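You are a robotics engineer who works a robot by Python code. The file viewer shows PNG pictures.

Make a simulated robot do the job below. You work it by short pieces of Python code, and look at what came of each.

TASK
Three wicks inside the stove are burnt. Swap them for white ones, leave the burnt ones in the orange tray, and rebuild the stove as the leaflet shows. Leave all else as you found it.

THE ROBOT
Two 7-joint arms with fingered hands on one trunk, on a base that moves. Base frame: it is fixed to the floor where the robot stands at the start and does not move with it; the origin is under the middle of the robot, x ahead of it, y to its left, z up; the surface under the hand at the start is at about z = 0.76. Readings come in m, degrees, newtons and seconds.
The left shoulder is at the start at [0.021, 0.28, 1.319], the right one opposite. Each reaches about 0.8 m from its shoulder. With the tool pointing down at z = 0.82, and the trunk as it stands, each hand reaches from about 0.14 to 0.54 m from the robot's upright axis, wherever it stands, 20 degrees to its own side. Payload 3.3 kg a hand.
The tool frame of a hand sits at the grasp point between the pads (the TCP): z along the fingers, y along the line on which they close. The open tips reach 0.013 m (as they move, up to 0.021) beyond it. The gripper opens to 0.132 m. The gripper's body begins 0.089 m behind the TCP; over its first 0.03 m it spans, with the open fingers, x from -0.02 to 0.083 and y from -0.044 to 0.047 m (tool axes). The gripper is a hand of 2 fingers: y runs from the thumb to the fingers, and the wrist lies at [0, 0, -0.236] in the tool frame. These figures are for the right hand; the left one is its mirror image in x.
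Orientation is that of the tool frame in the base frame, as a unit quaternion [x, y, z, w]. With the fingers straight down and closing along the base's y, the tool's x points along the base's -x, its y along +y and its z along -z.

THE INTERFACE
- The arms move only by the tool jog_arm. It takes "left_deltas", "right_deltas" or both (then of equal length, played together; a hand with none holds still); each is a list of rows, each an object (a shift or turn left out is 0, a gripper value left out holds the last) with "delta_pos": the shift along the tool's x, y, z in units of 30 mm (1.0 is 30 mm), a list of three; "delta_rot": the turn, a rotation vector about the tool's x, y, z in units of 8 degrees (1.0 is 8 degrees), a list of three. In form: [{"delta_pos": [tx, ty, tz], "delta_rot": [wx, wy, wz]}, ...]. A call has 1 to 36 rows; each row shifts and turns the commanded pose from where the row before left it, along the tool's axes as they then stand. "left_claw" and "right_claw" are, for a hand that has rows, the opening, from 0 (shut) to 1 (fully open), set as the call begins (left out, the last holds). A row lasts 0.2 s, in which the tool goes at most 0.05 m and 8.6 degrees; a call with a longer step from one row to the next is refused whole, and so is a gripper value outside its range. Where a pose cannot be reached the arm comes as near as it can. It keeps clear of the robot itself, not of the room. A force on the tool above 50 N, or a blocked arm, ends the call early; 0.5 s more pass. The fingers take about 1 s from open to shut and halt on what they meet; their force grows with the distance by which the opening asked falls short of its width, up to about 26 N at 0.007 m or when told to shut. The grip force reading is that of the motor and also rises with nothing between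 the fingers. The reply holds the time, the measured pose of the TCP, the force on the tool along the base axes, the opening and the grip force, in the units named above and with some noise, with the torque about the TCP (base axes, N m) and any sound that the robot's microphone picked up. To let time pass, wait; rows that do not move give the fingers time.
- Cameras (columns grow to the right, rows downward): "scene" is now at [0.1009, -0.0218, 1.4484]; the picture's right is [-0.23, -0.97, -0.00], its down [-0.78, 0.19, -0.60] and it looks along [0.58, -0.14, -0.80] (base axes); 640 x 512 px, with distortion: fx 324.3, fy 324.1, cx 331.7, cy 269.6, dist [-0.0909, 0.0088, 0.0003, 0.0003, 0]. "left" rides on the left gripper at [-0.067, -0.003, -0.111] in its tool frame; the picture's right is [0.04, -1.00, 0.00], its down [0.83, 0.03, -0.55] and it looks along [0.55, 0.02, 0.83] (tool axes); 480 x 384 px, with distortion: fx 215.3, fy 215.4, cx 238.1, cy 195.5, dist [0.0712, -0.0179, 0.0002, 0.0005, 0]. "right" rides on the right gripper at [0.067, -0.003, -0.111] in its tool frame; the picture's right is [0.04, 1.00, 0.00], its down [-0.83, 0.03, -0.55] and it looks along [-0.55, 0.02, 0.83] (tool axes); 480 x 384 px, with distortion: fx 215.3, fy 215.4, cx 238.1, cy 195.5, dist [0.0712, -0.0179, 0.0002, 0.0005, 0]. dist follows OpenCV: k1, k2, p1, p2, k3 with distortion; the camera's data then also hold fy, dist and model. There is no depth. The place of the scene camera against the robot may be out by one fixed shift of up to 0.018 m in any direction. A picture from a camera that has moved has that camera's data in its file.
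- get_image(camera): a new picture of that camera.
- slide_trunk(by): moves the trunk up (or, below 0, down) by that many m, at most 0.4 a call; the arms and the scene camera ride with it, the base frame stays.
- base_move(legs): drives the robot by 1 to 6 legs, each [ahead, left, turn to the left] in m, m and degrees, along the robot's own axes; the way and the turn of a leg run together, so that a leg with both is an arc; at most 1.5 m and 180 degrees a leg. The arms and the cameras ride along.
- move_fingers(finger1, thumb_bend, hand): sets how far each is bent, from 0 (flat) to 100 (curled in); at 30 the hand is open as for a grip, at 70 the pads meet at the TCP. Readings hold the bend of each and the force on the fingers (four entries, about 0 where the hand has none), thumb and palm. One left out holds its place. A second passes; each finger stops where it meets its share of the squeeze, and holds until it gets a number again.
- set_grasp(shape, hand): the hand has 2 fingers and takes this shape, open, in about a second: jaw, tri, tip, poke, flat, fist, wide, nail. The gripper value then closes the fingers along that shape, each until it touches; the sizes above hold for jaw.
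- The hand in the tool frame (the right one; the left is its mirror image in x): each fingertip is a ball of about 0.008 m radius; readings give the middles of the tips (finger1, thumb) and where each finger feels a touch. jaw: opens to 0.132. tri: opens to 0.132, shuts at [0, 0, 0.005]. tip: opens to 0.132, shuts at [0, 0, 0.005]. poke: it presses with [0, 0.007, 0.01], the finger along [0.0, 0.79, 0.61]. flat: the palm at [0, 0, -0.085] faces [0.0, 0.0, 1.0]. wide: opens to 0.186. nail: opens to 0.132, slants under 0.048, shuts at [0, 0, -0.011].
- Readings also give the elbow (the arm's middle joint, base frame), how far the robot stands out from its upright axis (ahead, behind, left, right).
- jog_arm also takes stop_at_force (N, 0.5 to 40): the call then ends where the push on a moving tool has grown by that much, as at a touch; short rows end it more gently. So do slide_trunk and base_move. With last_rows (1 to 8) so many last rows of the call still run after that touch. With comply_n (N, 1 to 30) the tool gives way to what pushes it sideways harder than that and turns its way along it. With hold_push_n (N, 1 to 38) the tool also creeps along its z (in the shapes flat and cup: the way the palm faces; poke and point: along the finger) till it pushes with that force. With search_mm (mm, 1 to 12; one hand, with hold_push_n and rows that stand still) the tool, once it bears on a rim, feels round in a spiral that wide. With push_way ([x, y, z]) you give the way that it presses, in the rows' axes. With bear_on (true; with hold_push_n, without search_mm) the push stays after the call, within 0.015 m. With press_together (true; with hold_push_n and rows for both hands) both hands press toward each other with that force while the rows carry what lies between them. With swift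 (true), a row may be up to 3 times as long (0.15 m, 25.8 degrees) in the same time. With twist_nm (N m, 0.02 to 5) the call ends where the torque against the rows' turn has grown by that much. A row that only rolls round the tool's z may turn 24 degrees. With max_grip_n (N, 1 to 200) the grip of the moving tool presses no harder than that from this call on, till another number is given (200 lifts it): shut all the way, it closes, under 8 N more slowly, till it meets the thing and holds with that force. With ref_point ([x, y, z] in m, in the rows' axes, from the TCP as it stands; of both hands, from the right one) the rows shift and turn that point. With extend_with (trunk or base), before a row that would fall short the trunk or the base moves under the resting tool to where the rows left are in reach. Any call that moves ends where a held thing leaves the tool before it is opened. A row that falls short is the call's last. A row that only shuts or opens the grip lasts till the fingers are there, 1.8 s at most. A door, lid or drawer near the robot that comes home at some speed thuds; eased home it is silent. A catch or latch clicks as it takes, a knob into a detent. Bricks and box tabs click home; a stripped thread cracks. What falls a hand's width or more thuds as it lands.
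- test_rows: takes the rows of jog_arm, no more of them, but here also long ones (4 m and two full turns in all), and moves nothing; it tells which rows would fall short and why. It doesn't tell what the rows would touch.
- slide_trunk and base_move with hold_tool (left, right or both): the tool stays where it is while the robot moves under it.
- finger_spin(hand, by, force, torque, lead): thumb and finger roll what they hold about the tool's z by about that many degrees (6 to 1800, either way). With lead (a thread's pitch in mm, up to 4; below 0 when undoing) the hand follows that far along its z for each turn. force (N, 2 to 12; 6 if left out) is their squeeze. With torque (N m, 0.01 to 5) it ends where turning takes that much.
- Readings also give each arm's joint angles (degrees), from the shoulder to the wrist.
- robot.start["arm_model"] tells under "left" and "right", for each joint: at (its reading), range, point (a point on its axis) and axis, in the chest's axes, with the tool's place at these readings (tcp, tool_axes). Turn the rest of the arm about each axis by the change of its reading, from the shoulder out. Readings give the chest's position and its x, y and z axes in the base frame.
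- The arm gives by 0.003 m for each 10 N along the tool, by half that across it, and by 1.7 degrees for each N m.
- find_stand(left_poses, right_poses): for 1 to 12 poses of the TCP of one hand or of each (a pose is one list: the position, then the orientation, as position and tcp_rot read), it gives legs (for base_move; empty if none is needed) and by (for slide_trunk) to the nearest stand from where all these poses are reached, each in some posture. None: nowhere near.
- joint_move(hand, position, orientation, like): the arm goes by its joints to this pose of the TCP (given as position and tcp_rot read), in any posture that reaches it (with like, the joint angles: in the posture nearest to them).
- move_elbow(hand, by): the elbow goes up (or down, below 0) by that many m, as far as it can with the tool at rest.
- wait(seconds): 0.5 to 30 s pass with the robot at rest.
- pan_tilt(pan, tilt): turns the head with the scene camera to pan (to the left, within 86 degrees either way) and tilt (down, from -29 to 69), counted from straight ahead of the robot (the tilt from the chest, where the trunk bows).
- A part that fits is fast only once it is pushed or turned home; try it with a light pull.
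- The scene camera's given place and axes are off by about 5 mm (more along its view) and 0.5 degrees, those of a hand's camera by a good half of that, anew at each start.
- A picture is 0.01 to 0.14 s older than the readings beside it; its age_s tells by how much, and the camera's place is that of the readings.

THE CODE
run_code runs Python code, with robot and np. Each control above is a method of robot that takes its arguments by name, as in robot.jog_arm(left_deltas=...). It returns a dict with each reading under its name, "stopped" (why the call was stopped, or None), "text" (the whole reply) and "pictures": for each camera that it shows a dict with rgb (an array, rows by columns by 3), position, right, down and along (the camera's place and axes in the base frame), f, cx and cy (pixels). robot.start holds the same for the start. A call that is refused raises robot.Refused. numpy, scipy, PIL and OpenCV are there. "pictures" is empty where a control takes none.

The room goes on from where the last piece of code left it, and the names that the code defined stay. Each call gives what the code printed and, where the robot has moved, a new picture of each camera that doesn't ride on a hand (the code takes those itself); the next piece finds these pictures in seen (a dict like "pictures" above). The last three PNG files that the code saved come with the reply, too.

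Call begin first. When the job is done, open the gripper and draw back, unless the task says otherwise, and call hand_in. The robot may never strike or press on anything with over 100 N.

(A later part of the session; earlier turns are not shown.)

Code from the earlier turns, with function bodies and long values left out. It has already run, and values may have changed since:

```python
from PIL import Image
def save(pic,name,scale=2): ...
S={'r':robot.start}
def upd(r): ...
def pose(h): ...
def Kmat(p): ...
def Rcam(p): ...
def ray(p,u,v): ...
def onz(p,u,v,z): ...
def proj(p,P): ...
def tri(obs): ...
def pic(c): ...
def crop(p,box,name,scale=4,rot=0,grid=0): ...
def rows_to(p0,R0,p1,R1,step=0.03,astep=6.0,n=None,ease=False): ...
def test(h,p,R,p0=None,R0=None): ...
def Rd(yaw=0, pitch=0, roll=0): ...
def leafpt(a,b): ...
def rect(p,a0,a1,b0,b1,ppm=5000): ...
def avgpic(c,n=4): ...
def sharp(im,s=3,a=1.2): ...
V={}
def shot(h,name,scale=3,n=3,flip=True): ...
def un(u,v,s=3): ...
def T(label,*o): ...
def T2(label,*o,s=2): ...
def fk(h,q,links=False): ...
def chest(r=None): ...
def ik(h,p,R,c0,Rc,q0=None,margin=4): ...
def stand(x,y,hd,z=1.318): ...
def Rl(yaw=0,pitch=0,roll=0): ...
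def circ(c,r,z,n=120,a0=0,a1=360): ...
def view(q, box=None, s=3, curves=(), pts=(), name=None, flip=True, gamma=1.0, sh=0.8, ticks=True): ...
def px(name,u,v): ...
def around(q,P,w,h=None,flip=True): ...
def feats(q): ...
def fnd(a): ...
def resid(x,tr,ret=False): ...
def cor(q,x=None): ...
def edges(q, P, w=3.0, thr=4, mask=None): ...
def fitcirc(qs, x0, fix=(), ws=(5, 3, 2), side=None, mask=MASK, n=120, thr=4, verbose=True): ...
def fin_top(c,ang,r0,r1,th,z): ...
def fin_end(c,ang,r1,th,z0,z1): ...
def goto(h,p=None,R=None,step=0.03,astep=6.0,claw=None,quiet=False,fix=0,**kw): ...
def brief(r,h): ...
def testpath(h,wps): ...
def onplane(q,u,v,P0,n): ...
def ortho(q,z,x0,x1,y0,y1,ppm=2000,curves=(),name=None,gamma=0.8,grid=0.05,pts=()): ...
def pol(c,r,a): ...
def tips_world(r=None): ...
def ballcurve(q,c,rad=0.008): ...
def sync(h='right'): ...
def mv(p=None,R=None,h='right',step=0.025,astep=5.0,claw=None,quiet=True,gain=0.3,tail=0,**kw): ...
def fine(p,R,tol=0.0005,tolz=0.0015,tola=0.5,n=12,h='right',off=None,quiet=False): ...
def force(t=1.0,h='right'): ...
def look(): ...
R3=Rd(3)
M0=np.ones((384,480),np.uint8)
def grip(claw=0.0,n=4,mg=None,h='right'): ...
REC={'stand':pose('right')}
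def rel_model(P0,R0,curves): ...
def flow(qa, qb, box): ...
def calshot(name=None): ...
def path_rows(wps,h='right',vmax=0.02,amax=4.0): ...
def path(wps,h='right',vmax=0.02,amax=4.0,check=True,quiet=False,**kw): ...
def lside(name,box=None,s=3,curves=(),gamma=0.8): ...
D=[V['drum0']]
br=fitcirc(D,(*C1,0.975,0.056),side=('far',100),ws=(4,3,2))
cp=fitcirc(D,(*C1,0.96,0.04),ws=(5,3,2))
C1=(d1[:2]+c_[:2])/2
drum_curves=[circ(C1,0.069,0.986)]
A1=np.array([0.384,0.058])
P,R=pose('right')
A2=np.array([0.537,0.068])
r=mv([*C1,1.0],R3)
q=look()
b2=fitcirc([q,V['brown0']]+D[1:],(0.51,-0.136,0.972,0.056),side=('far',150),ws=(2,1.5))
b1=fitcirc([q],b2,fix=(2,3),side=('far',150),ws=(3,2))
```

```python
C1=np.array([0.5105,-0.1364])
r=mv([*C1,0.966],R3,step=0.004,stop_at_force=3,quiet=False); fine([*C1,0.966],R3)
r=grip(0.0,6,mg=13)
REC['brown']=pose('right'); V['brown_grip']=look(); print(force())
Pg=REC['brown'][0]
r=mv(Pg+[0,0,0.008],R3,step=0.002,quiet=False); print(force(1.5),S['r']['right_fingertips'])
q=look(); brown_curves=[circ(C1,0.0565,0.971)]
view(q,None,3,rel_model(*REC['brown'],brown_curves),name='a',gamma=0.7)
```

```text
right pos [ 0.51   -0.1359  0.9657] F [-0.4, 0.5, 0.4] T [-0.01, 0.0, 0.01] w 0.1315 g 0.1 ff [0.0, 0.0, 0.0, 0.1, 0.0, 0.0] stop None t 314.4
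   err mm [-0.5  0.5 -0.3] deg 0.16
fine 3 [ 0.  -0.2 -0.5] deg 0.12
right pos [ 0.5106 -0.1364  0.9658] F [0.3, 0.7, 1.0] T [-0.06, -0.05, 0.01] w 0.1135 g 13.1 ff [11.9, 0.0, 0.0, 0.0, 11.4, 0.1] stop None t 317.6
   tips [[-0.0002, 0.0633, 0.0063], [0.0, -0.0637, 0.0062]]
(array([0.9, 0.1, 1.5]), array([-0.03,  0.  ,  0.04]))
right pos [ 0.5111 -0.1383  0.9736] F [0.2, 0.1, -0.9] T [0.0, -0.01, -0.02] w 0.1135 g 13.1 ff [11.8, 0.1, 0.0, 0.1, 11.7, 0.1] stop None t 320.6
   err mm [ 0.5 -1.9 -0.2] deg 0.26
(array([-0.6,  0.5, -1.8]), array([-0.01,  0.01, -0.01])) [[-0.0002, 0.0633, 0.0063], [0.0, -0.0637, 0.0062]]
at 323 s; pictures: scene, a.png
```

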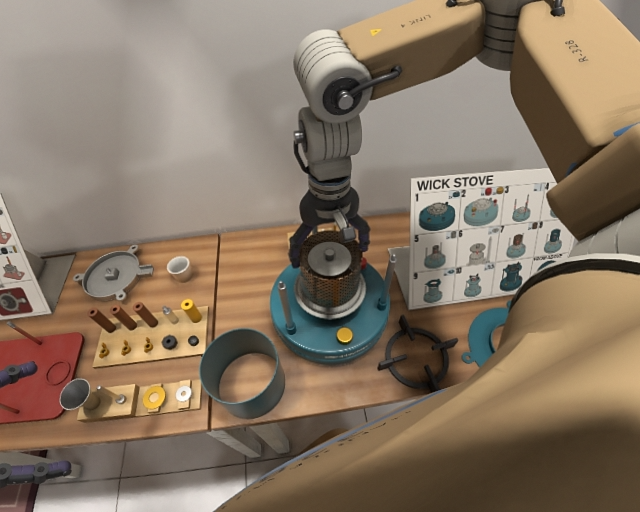

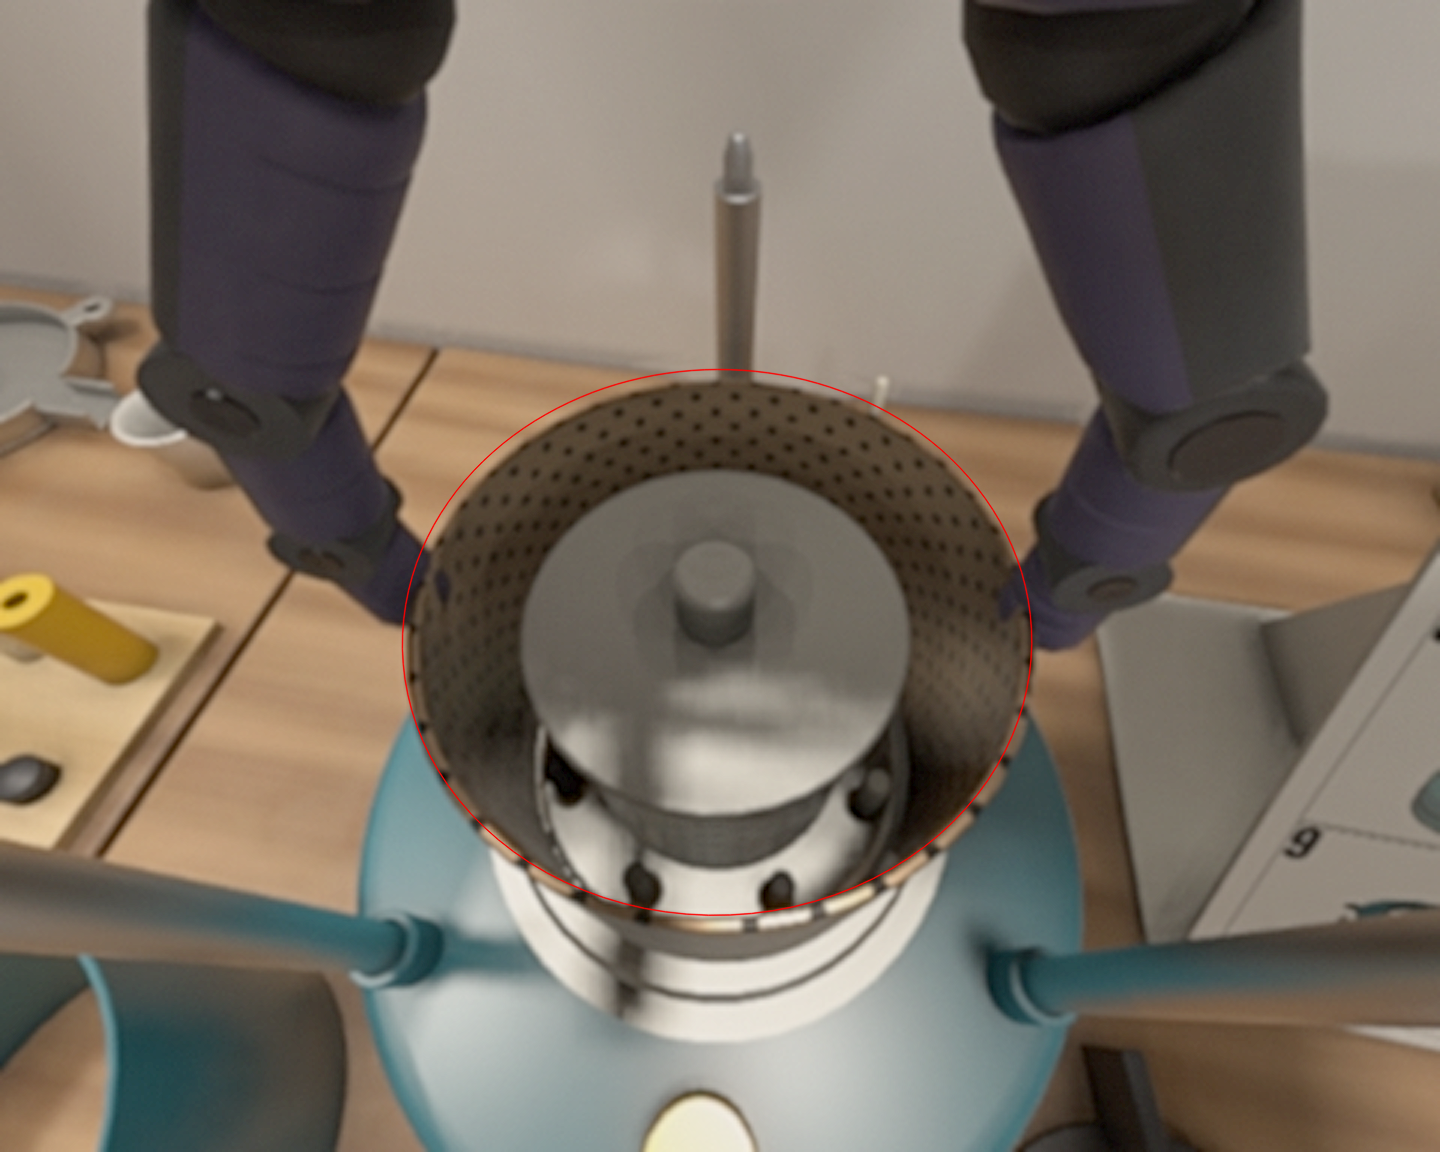

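```python
fitcirc([V['brown_grip']],(*C1,0.971,0.0565),fix=(3,),side=('far',180),mask=M0)
fitcirc([q],(*C1,0.979,0.0565),fix=(3,),side=('far',180),mask=M0)
r=mv([C1[0]+0.001,C1[1],1.02],R3,step=0.004,stop_at_force=3,quiet=False)
if not r['bad']: r=mv([C1[0]+0.001,C1[1],1.125],R3,step=0.005,stop_at_force=3,quiet=False)
print(force())
q=look(); view(q,None,3,rel_model(*REC['brown'],brown_curves),name='a',gamma=0.7)
lside('b',(120,60,360,330),4)
```

```text
circle [ 0.5105 -0.136   0.9684  0.0565] n 109 med 0.36
circle [ 0.5109 -0.1387  0.9758  0.0565] n 110 med 0.32
right pos [ 0.5116 -0.1374  1.0209] F [0.7, -0.1, -1.1] T [-0.02, -0.01, 0.01] w 0.1135 g 12.9 ff [11.8, 0.0, 0.0, 0.0, 11.6, 0.0] stop None t 325.3
   err mm [ 0.1 -1.   0.9] deg 0.41
right pos [ 0.5113 -0.137   1.1257] F [-0.1, -0.4, -0.8] T [0.02, 0.02, 0.01] w 0.1135 g 12.9 ff [11.9, 0.0, 0.1, 0.0, 11.7, 0.1] stop None t 329.9
   err mm [-0.2 -0.6  0.7] deg 0.49
(array([ 0.8, -0.5, -0.7]), array([ 0.  , -0.02,  0.01]))
at 331 s; pictures: scene, a.png, b.png
```

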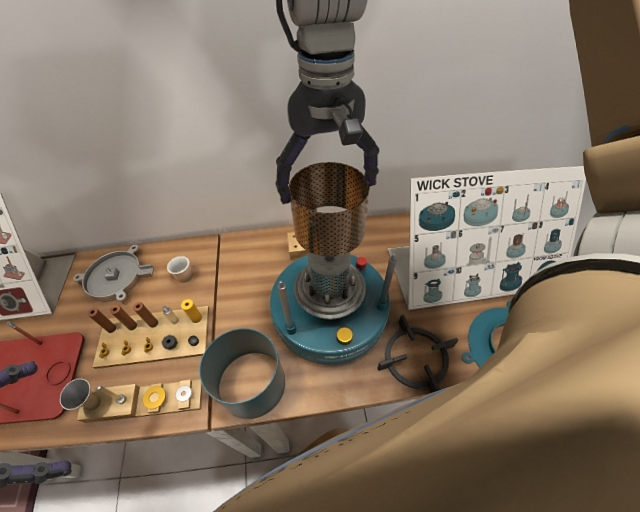

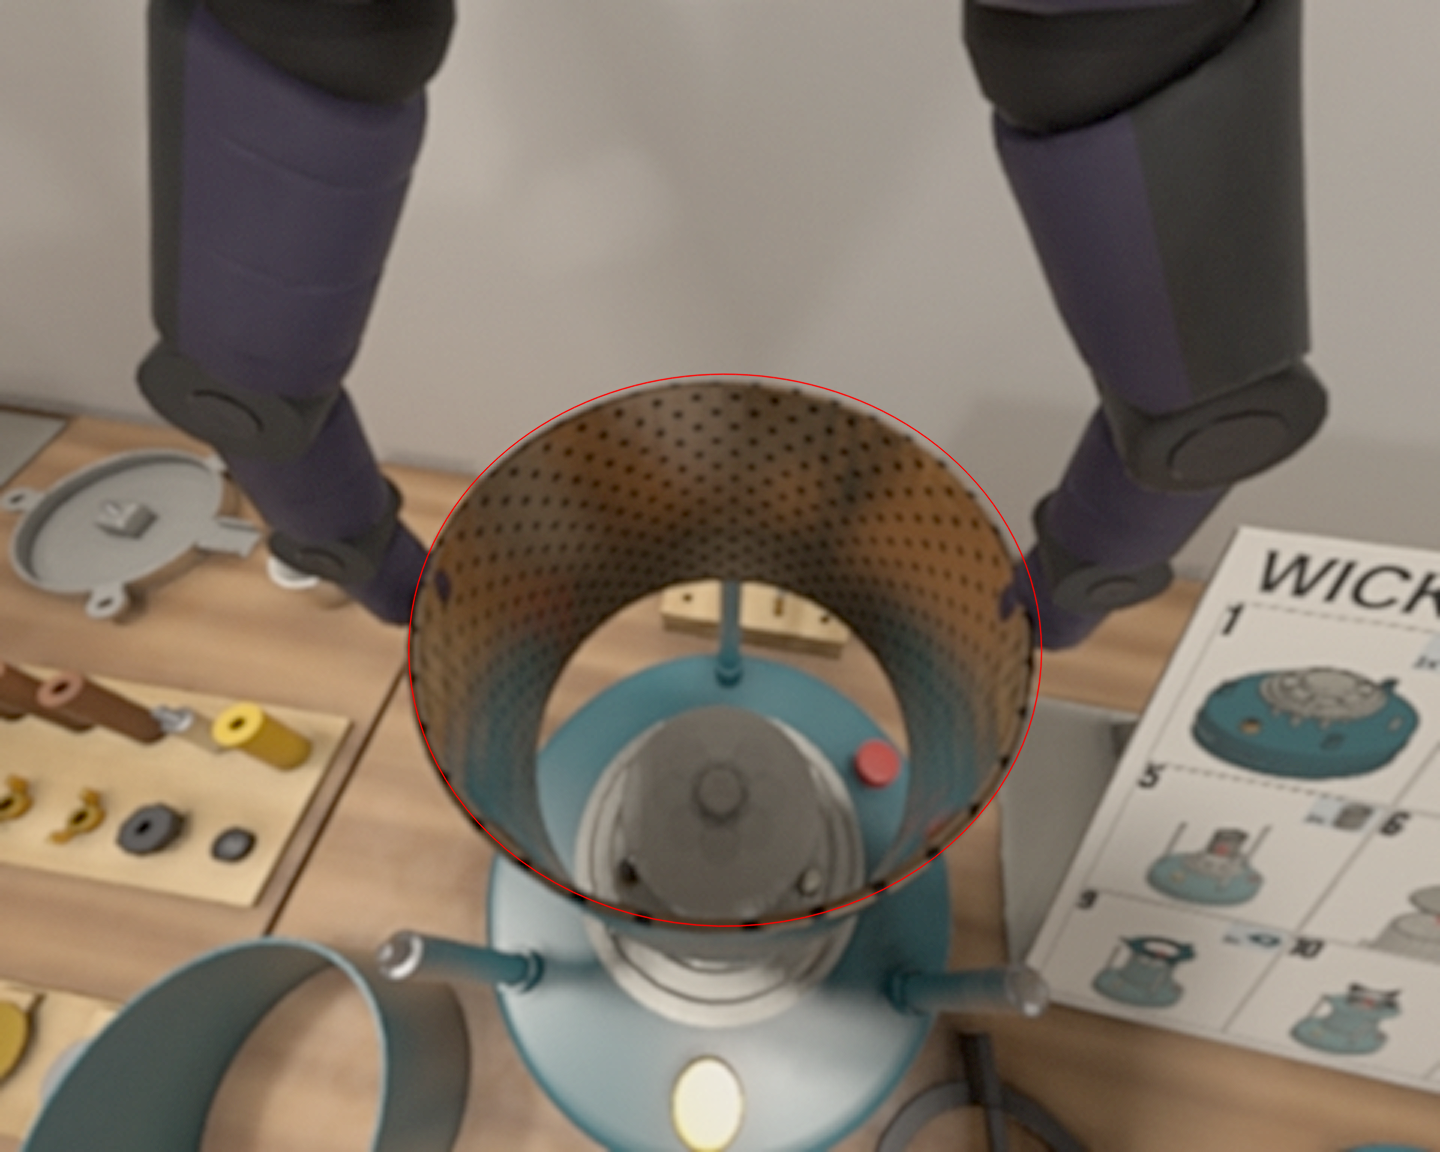

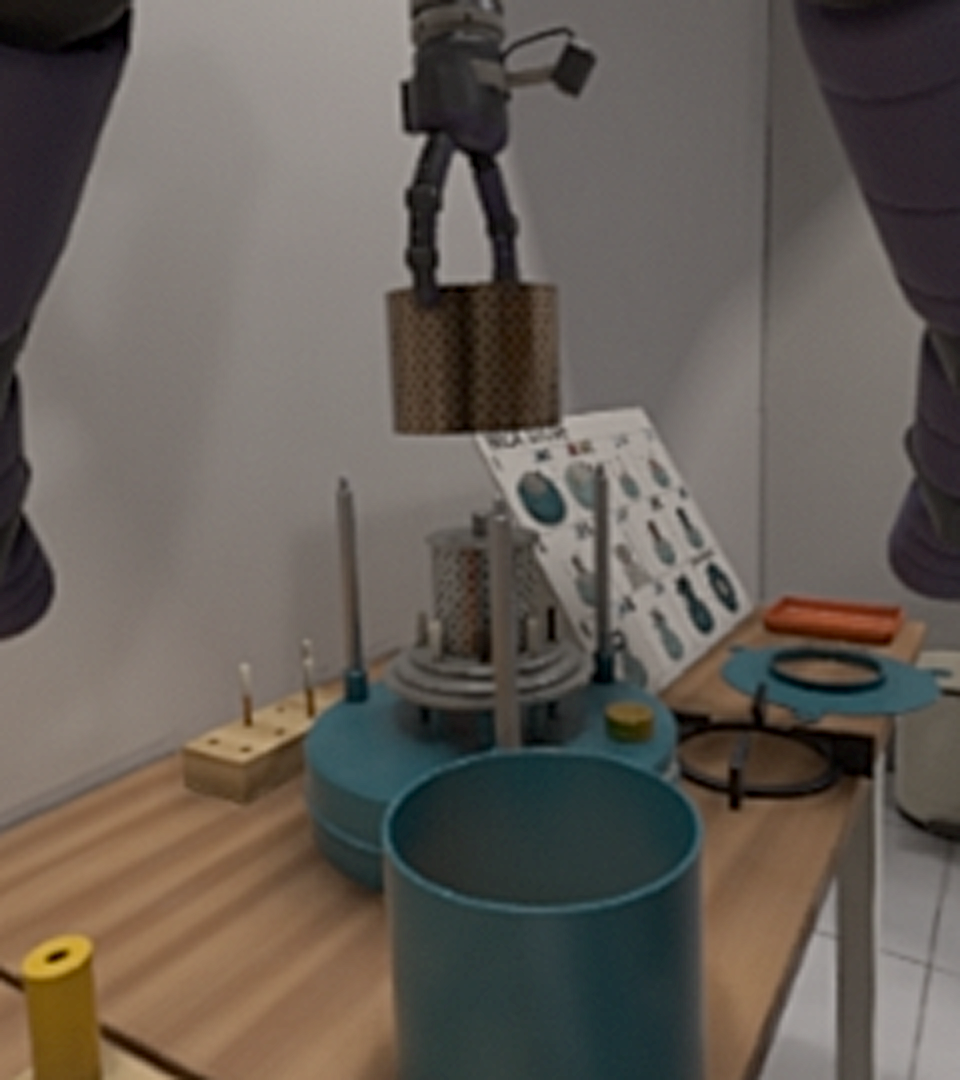

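```python
A2=np.array([0.539,0.068])
r=path([([*A2,1.125],R3),([*A2,0.885],R3)],vmax=0.02)
if not r['bad']:
    print(force(),S['r']['right_elbow'])
    r=mv([*A2,0.84],R3,step=0.002,stop_at_force=3,quiet=False); print(force())
    REC['brownA']=pose('right')
    q=look(); view(q,None,3,rel_model(*REC['brown'],brown_curves),name='a',gamma=0.7)
    lside('b',(60,60,420,384),3)
```

```text
right pos [0.5401 0.0676 0.8856] F [-0.4, 0.1, -0.5] T [-0.03, 0.0, -0.03] w 0.1135 g 13.4 ff [11.8, 0.0, 0.0, 0.0, 11.6, 0.0] stop None t 337.7
   err mm [ 1.1 -0.4  0.6] deg 0.41
(array([-0.8,  0.1, -0.8]), array([-0.02,  0.02,  0.03])) [0.4185, -0.093, 1.2664]
right pos [0.5424 0.0657 0.8502] F [0.0, 0.1, 0.2] T [0.06, 0.02, 0.0] w 0.1119 g 12.7 ff [11.3, 0.0, 0.0, 0.0, 11.5, 0.1] stop stopped in row 20 (right hand): the force on the tool changed by as much as was asked; the commanded pose now lies on the row's line, as far along as the tool got t 343.1
   >> stopped in row 20 (right hand): the force on the tool changed by as much as was asked; the commanded pose now lies on the row's line, as far along as the tool got
   err mm [ 3.4 -2.3 10.2] deg 0.32
(array([-0.5, -0.7,  0.3]), array([ 0.03, -0.02, -0.03]))
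at 345 s; pictures: scene, a.png, b.png
```

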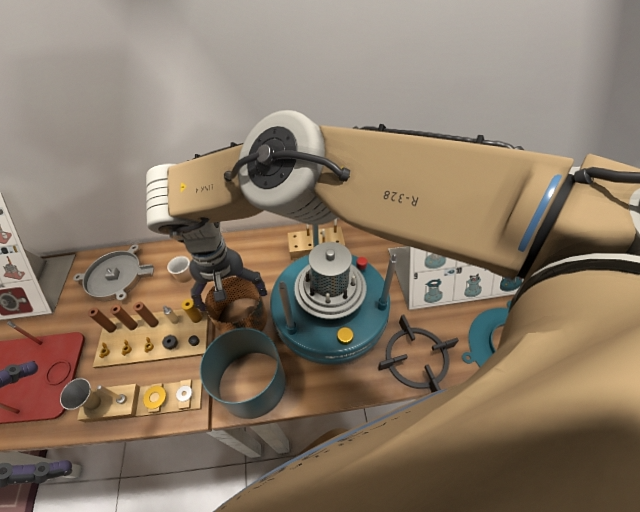

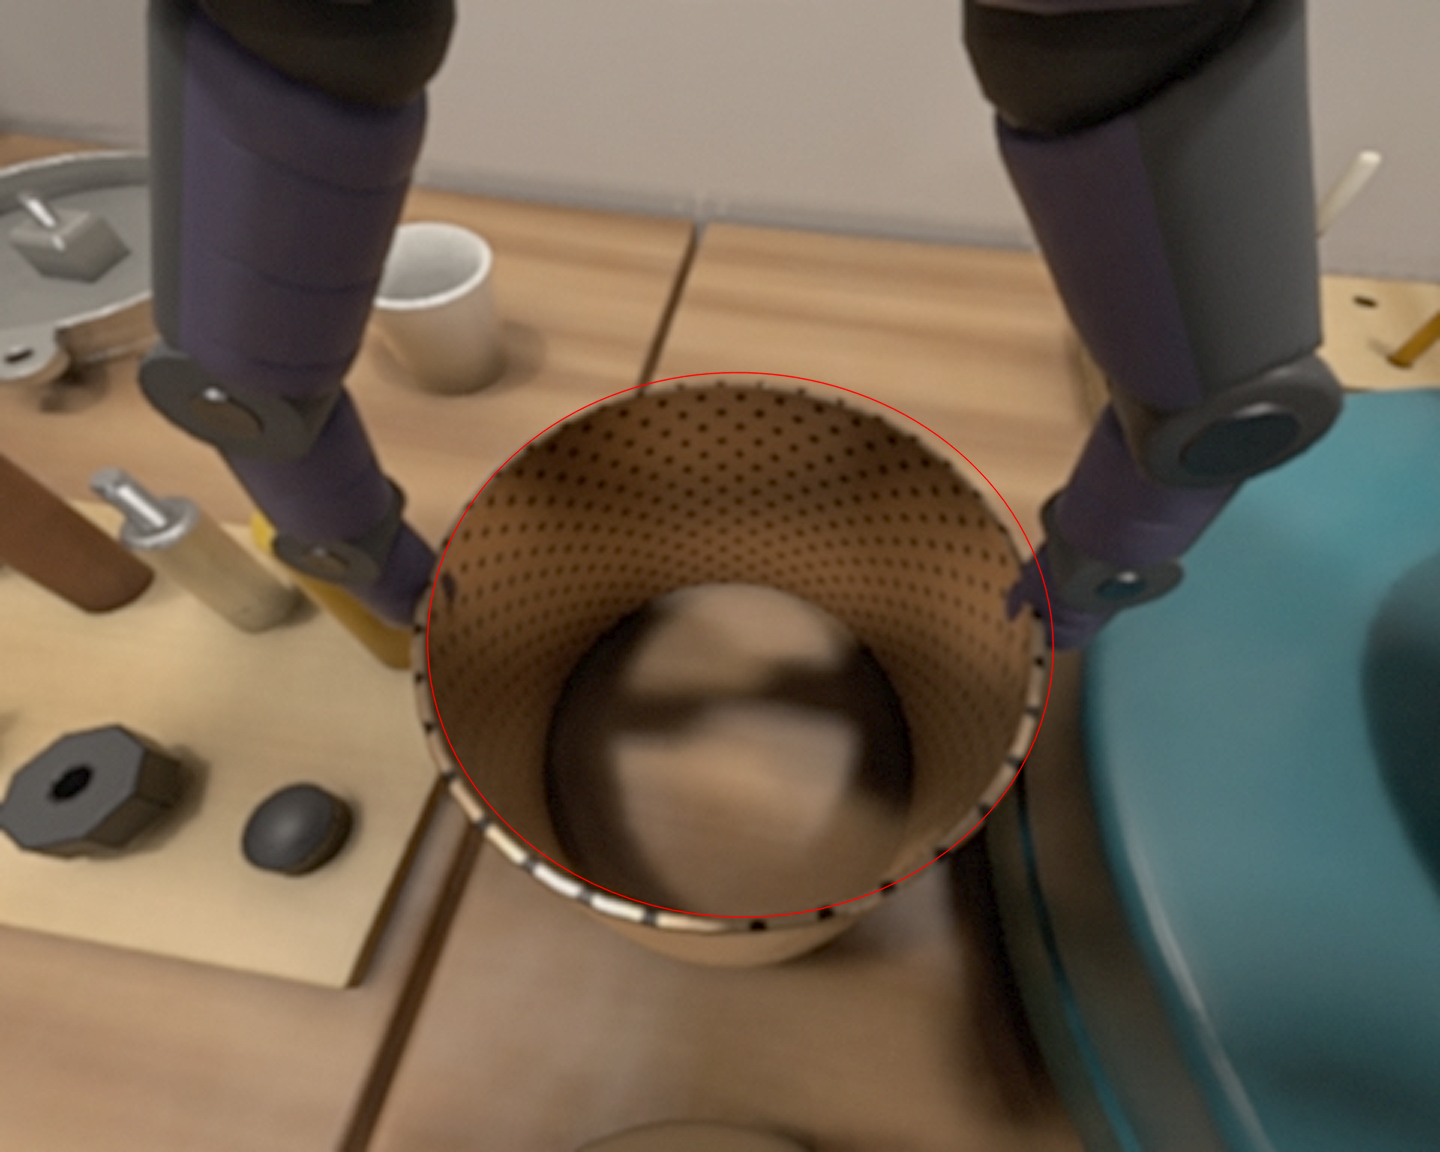

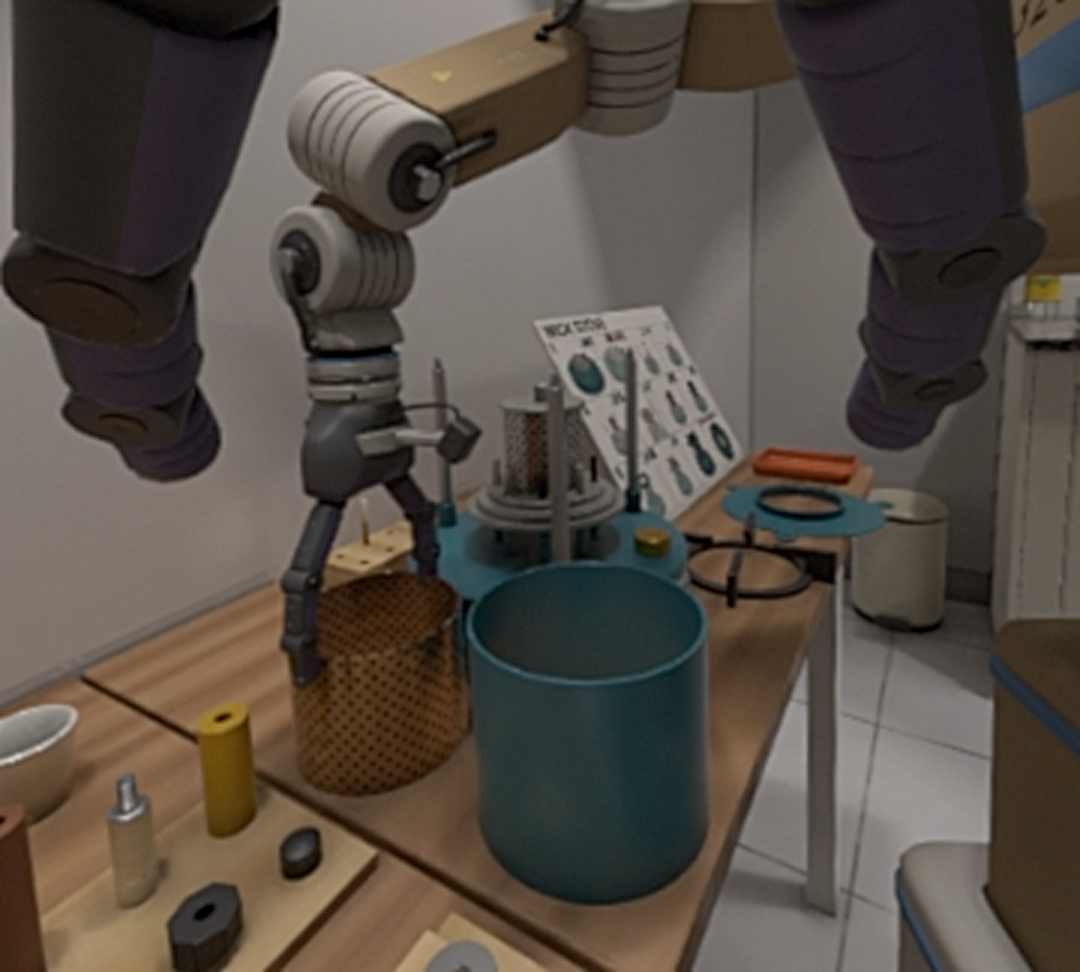

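```python
P,R=pose('right')
r=grip(0.97,4)
r=mv([P[0],P[1],0.92],R3,step=0.01,quiet=False)
q=look(); V['brownA']=q; bA=fitcirc([q],(P[0],P[1],0.852,0.0565),fix=(3,),side=('far',180),mask=M0)
r=path([([*A2,1.06],R3),([*C1,1.06],R3)],vmax=0.035)
W=[]
for P_,yaw,pit in [((0.49,-0.137,1.03),3,10),((0.51,-0.17,1.03),63,10),((0.50,-0.10,1.03),-57,10)]:
    r=path([(P_,Rd(yaw,pit))],vmax=0.035,amax=7,quiet=True); W.append(look())
for nm,q in zip('abc',W): view(q,around(q,[*C1,0.92],200,160),6,name=nm,gamma=0.7)
```

```text
right pos [0.542  0.0657 0.8503] F [-0.5, 0.1, 0.1] T [0.0, 0.0, 0.02] w 0.1284 g 0.0 ff [0.1, 0.1, 0.1, 0.0, 0.1, 0.0] stop None t 346.2
   tips [[-0.0003, 0.0721, 0.0047], [0.0004, -0.0728, 0.0052]]
right pos [0.5405 0.0675 0.9196] F [-0.2, 0.0, 0.2] T [0.0, 0.01, 0.0] w 0.1284 g 0.0 ff [0.1, 0.0, 0.0, 0.0, 0.0, 0.0] stop None t 348.1
   err mm [-1.6  1.8 -0.4] deg 0.26
circle [0.5407 0.0672 0.8512 0.0565] n 105 med 0.37
right pos [ 0.5085 -0.133   1.0604] F [0.0, -0.1, 0.5] T [0.0, 0.0, -0.01] w 0.1284 g 0.0 ff [0.0, 0.1, 0.0, 0.0, 0.0, 0.0] stop None t 352.2
   err mm [-2.   3.4  0.4] deg 0.26
at 362 s; pictures: scene, a.png, b.png, c.png
```

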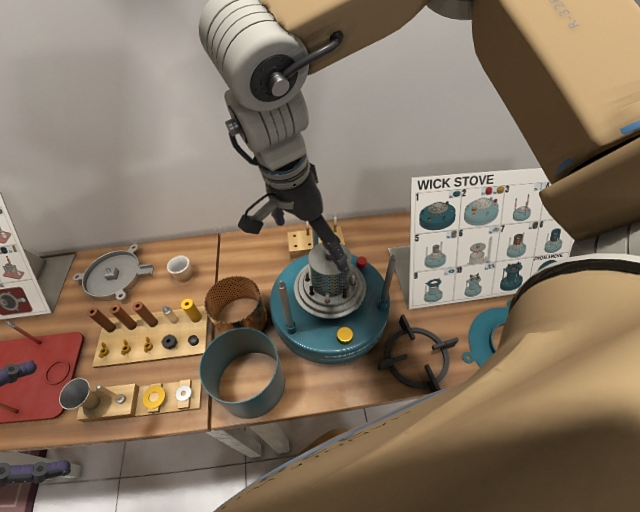

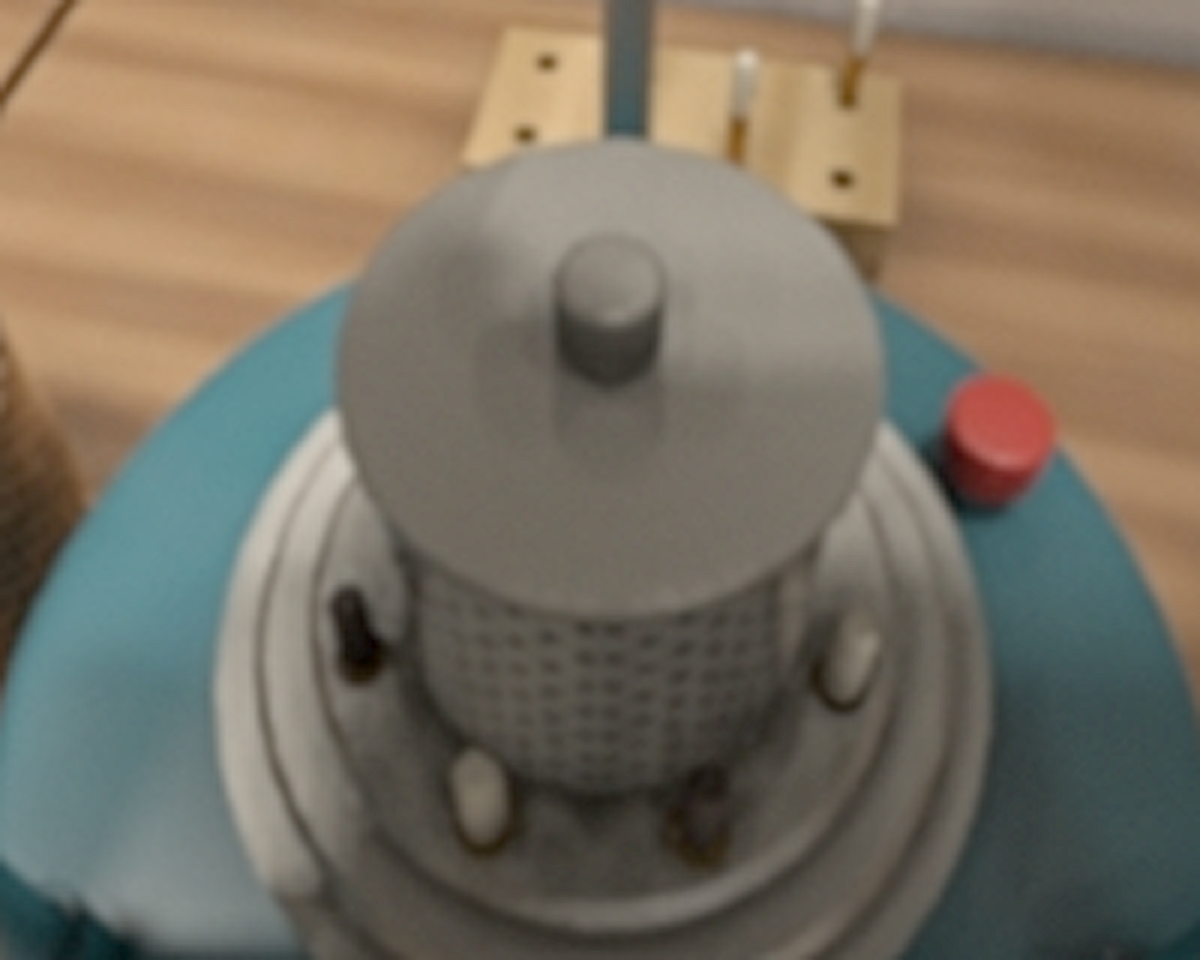

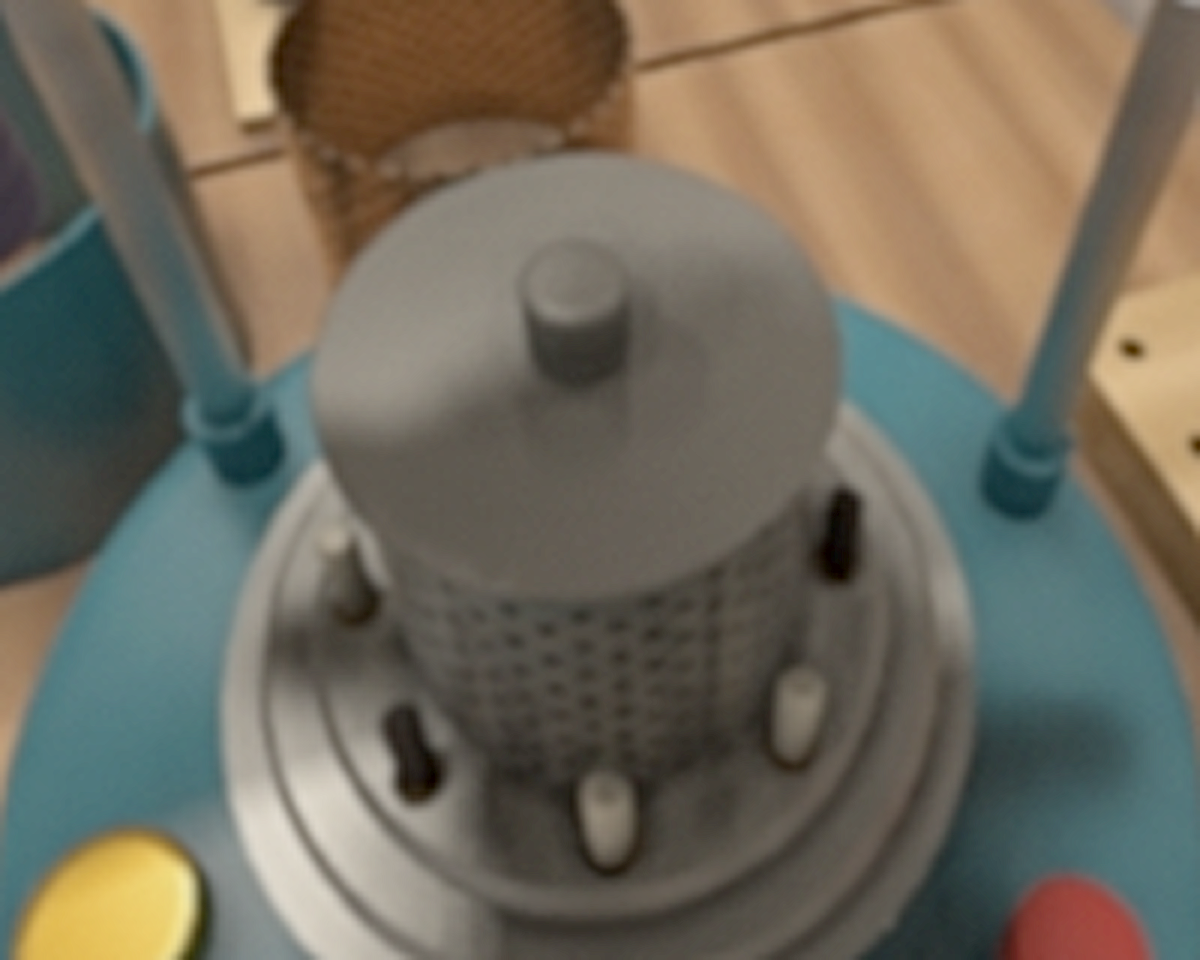

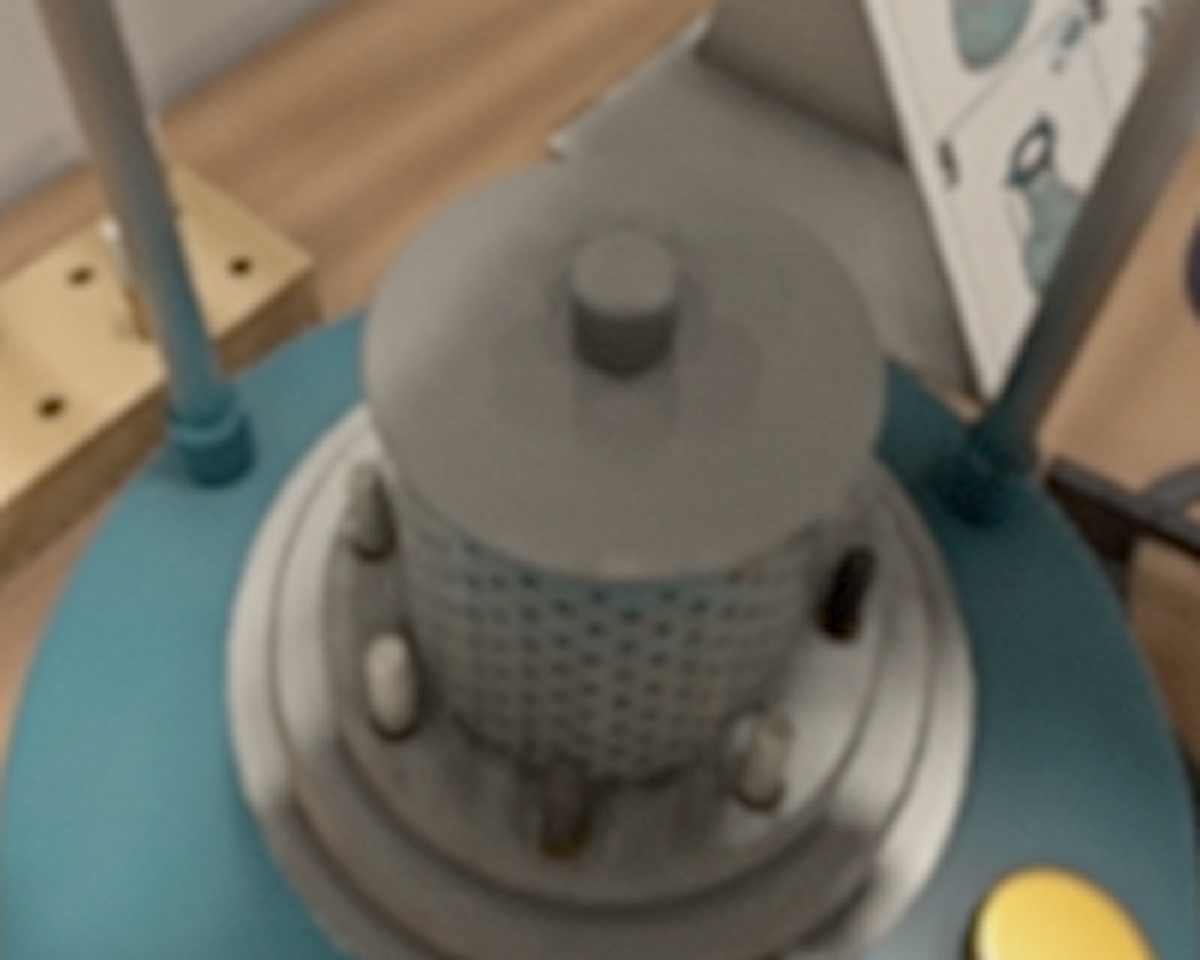

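```python
r=path([([*C1,1.06],R3)],vmax=0.035,amax=7,quiet=True)
ims=[]
for sh in ['tip','nail','jaw']:
    upd(robot.set_grasp(shape=sh,hand='right'))
    r=grip(0.06,3,mg=10); q=look(); V['sh'+sh]=q
    ims.append(view(q,(90,90,390,250),3,gamma=0.6))
Image.fromarray(np.vstack(ims)).save('a.png')
s0=fitcirc(W,(*C1,0.865,0.074),side=('near',80),ws=(5,3,2))
s1=fitcirc(W,(*C1,0.875,0.064),side=('near',80),ws=(4,3,2))
s2=fitcirc(W,(*C1,0.883,0.052),side=('near',80),ws=(4,3,2))
s3=fitcirc(W,(*C1,0.883,0.032),side=('near',60),ws=(4,3,2))
view(W[1],around(W[1],[*C1,0.90],200,170),6,[circ(c,c[3],c[2]) for c in (s0,s1,s2,s3)],name='b',gamma=0.7)
```

```text
right pos [ 0.5103 -0.1369  1.0598] F [0.1, -0.3, 0.6] T [0.0, 0.03, 0.01] w 0.0085 g 0.0 ff [0.0, 0.0, 0.1, 0.0, 0.0, 0.1] stop None t 368.8
   tips [[0.0, 0.0109, 0.0053], [-0.0006, -0.0134, 0.0042]]
right pos [ 0.5103 -0.1369  1.0598] F [-1.3, 0.8, -1.0] T [0.01, 0.0, -0.03] w 0.0088 g 0.1 ff [0.0, 0.0, 0.0, 0.1, 0.0, 0.0] stop None t 373.4
   tips [[0.0002, 0.012, -0.0106], [-0.0003, -0.013, -0.0113]]
right pos [ 0.5103 -0.1369  1.0598] F [1.0, 0.0, -1.0] T [-0.03, 0.0, 0.02] w 0.0086 g 0.1 ff [0.1, 0.0, 0.0, 0.1, 0.0, 0.1] stop None t 377.9
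   tips [[-0.0001, 0.0115, 0.0053], [0.0002, -0.0113, 0.0054]]
circle [ 0.51   -0.1364  0.8697  0.0742] n 355 med 0.39
circle [ 0.5099 -0.1364  0.8729  0.0659] n 332 med 0.3
circle [ 0.5099 -0.1364  0.8813  0.0549] n 335 med 0.26
circle [ 0.5097 -0.1358  0.8871  0.0363] n 269 med 0.37
at 378 s; pictures: scene, a.png, b.png
```

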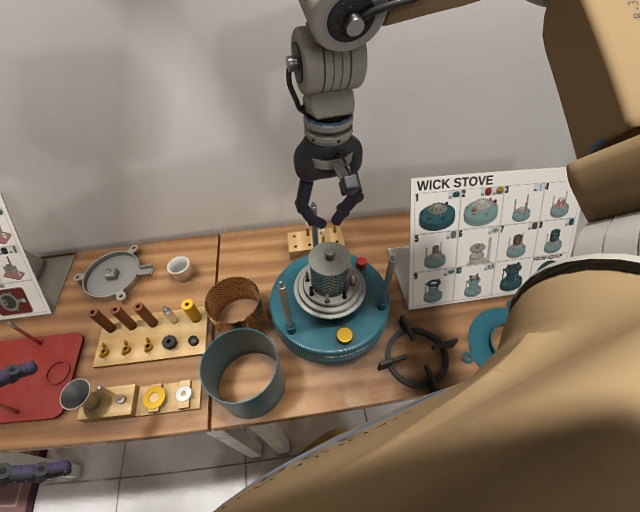

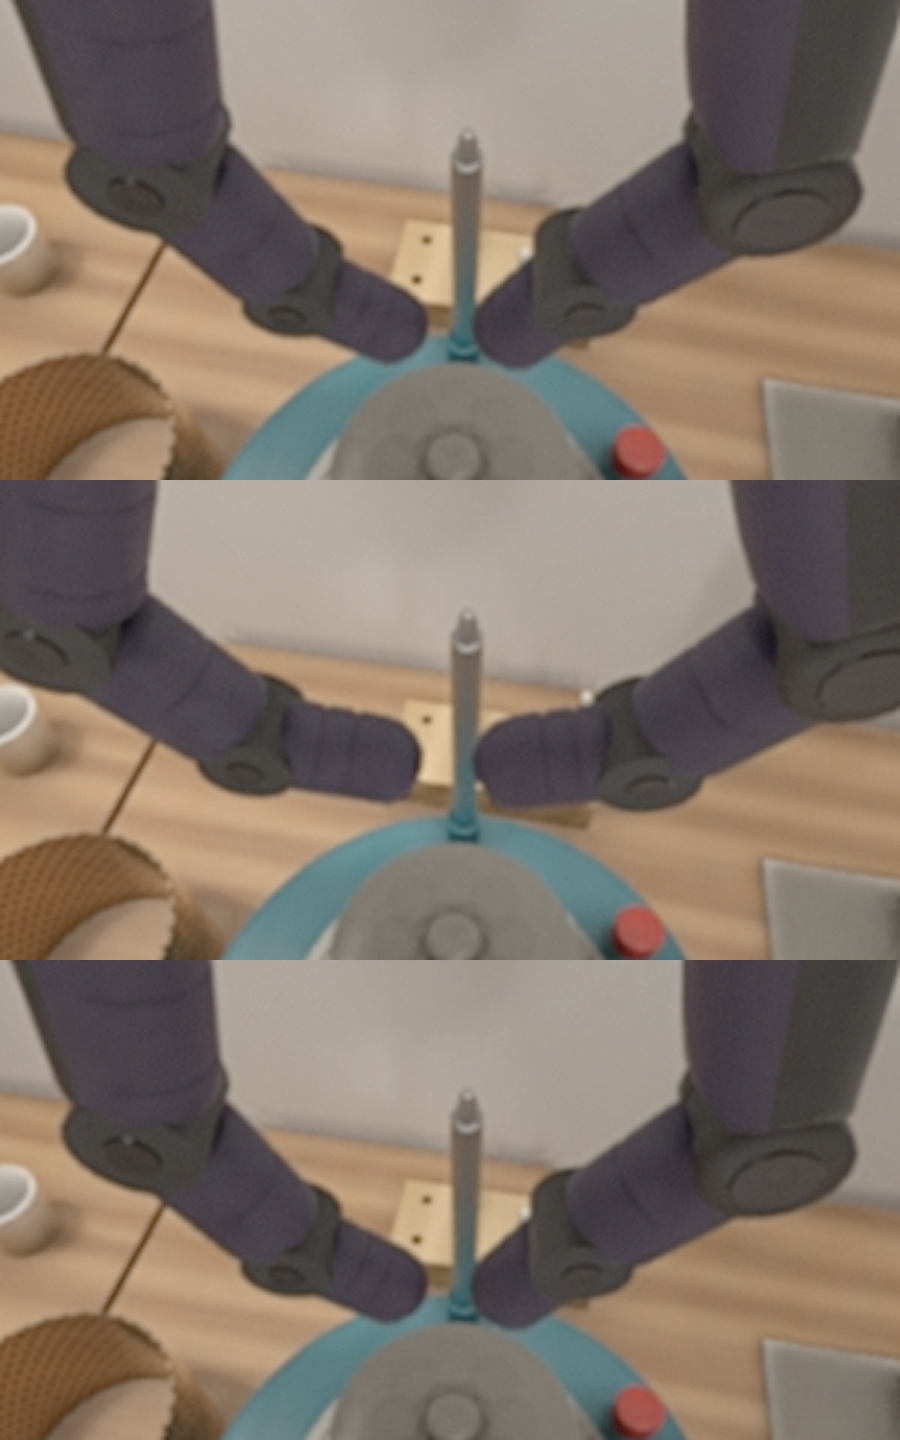

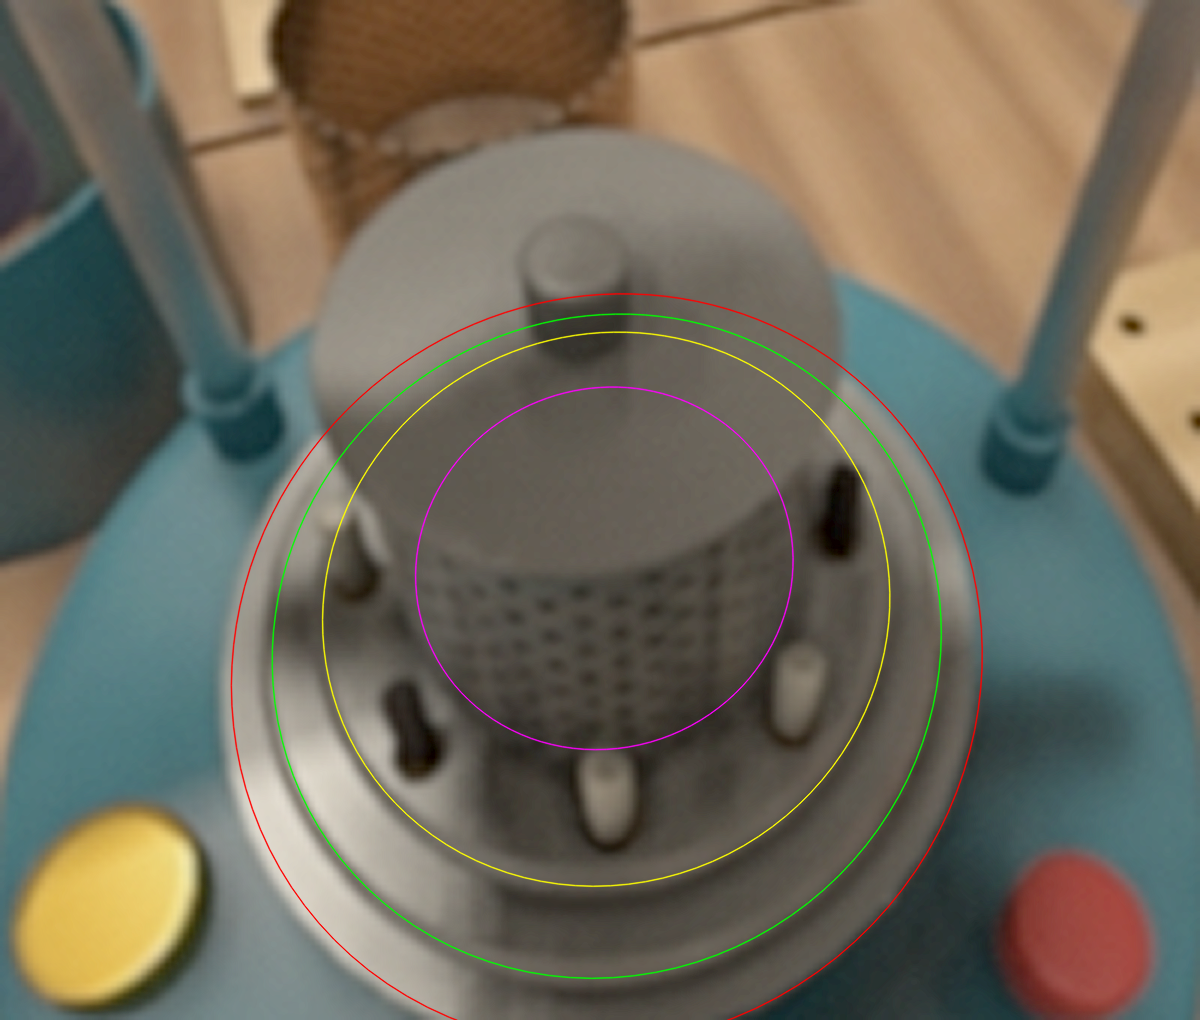

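```python
C1=np.array([0.5103,-0.1364])
r=mv([*C1,1.0],R3,step=0.015,claw=0.24); fine([*C1,1.0],R3)
q=look(); c_=fitcirc([q],cp,fix=(3,),side=('near',110),mask=M0); c_=fitcirc([q],cp,fix=(2,3),side=('near',110),mask=M0)
C1=c_[:2]
r=mv([*C1,0.9805],R3,step=0.003,stop_at_force=2.5,quiet=False); fine([*C1,0.9805],R3,tolz=0.001)
q=look(); view(q,(140,110,340,270),6,[circ(C1,0.0398,0.9654),circ(C1,0.0074,0.9804),circ(C1,0.0074,0.9654)]+[ballcurve(q,t) for t in tips_world()],name='a',gamma=0.7)
```

```text
fine 0 [ 0.3  0.  -0.2] deg 0.36
circle [ 0.5112 -0.1365  0.965   0.0398] n 105 med 0.19
circle [ 0.5112 -0.1365  0.9654  0.0398] n 105 med 0.19
right pos [ 0.5107 -0.1364  0.98  ] F [0.0, -0.2, -0.7] T [0.0, -0.01, 0.01] w 0.0319 g 0.1 ff [0.0, 0.0, 0.1, 0.1, 0.0, 0.0] stop None t 382.2
   err mm [-0.5  0.1 -0.5] deg 0.30
fine 0 [-0.5  0.1 -0.5] deg 0.30
at 383 s; pictures: scene, a.png
```

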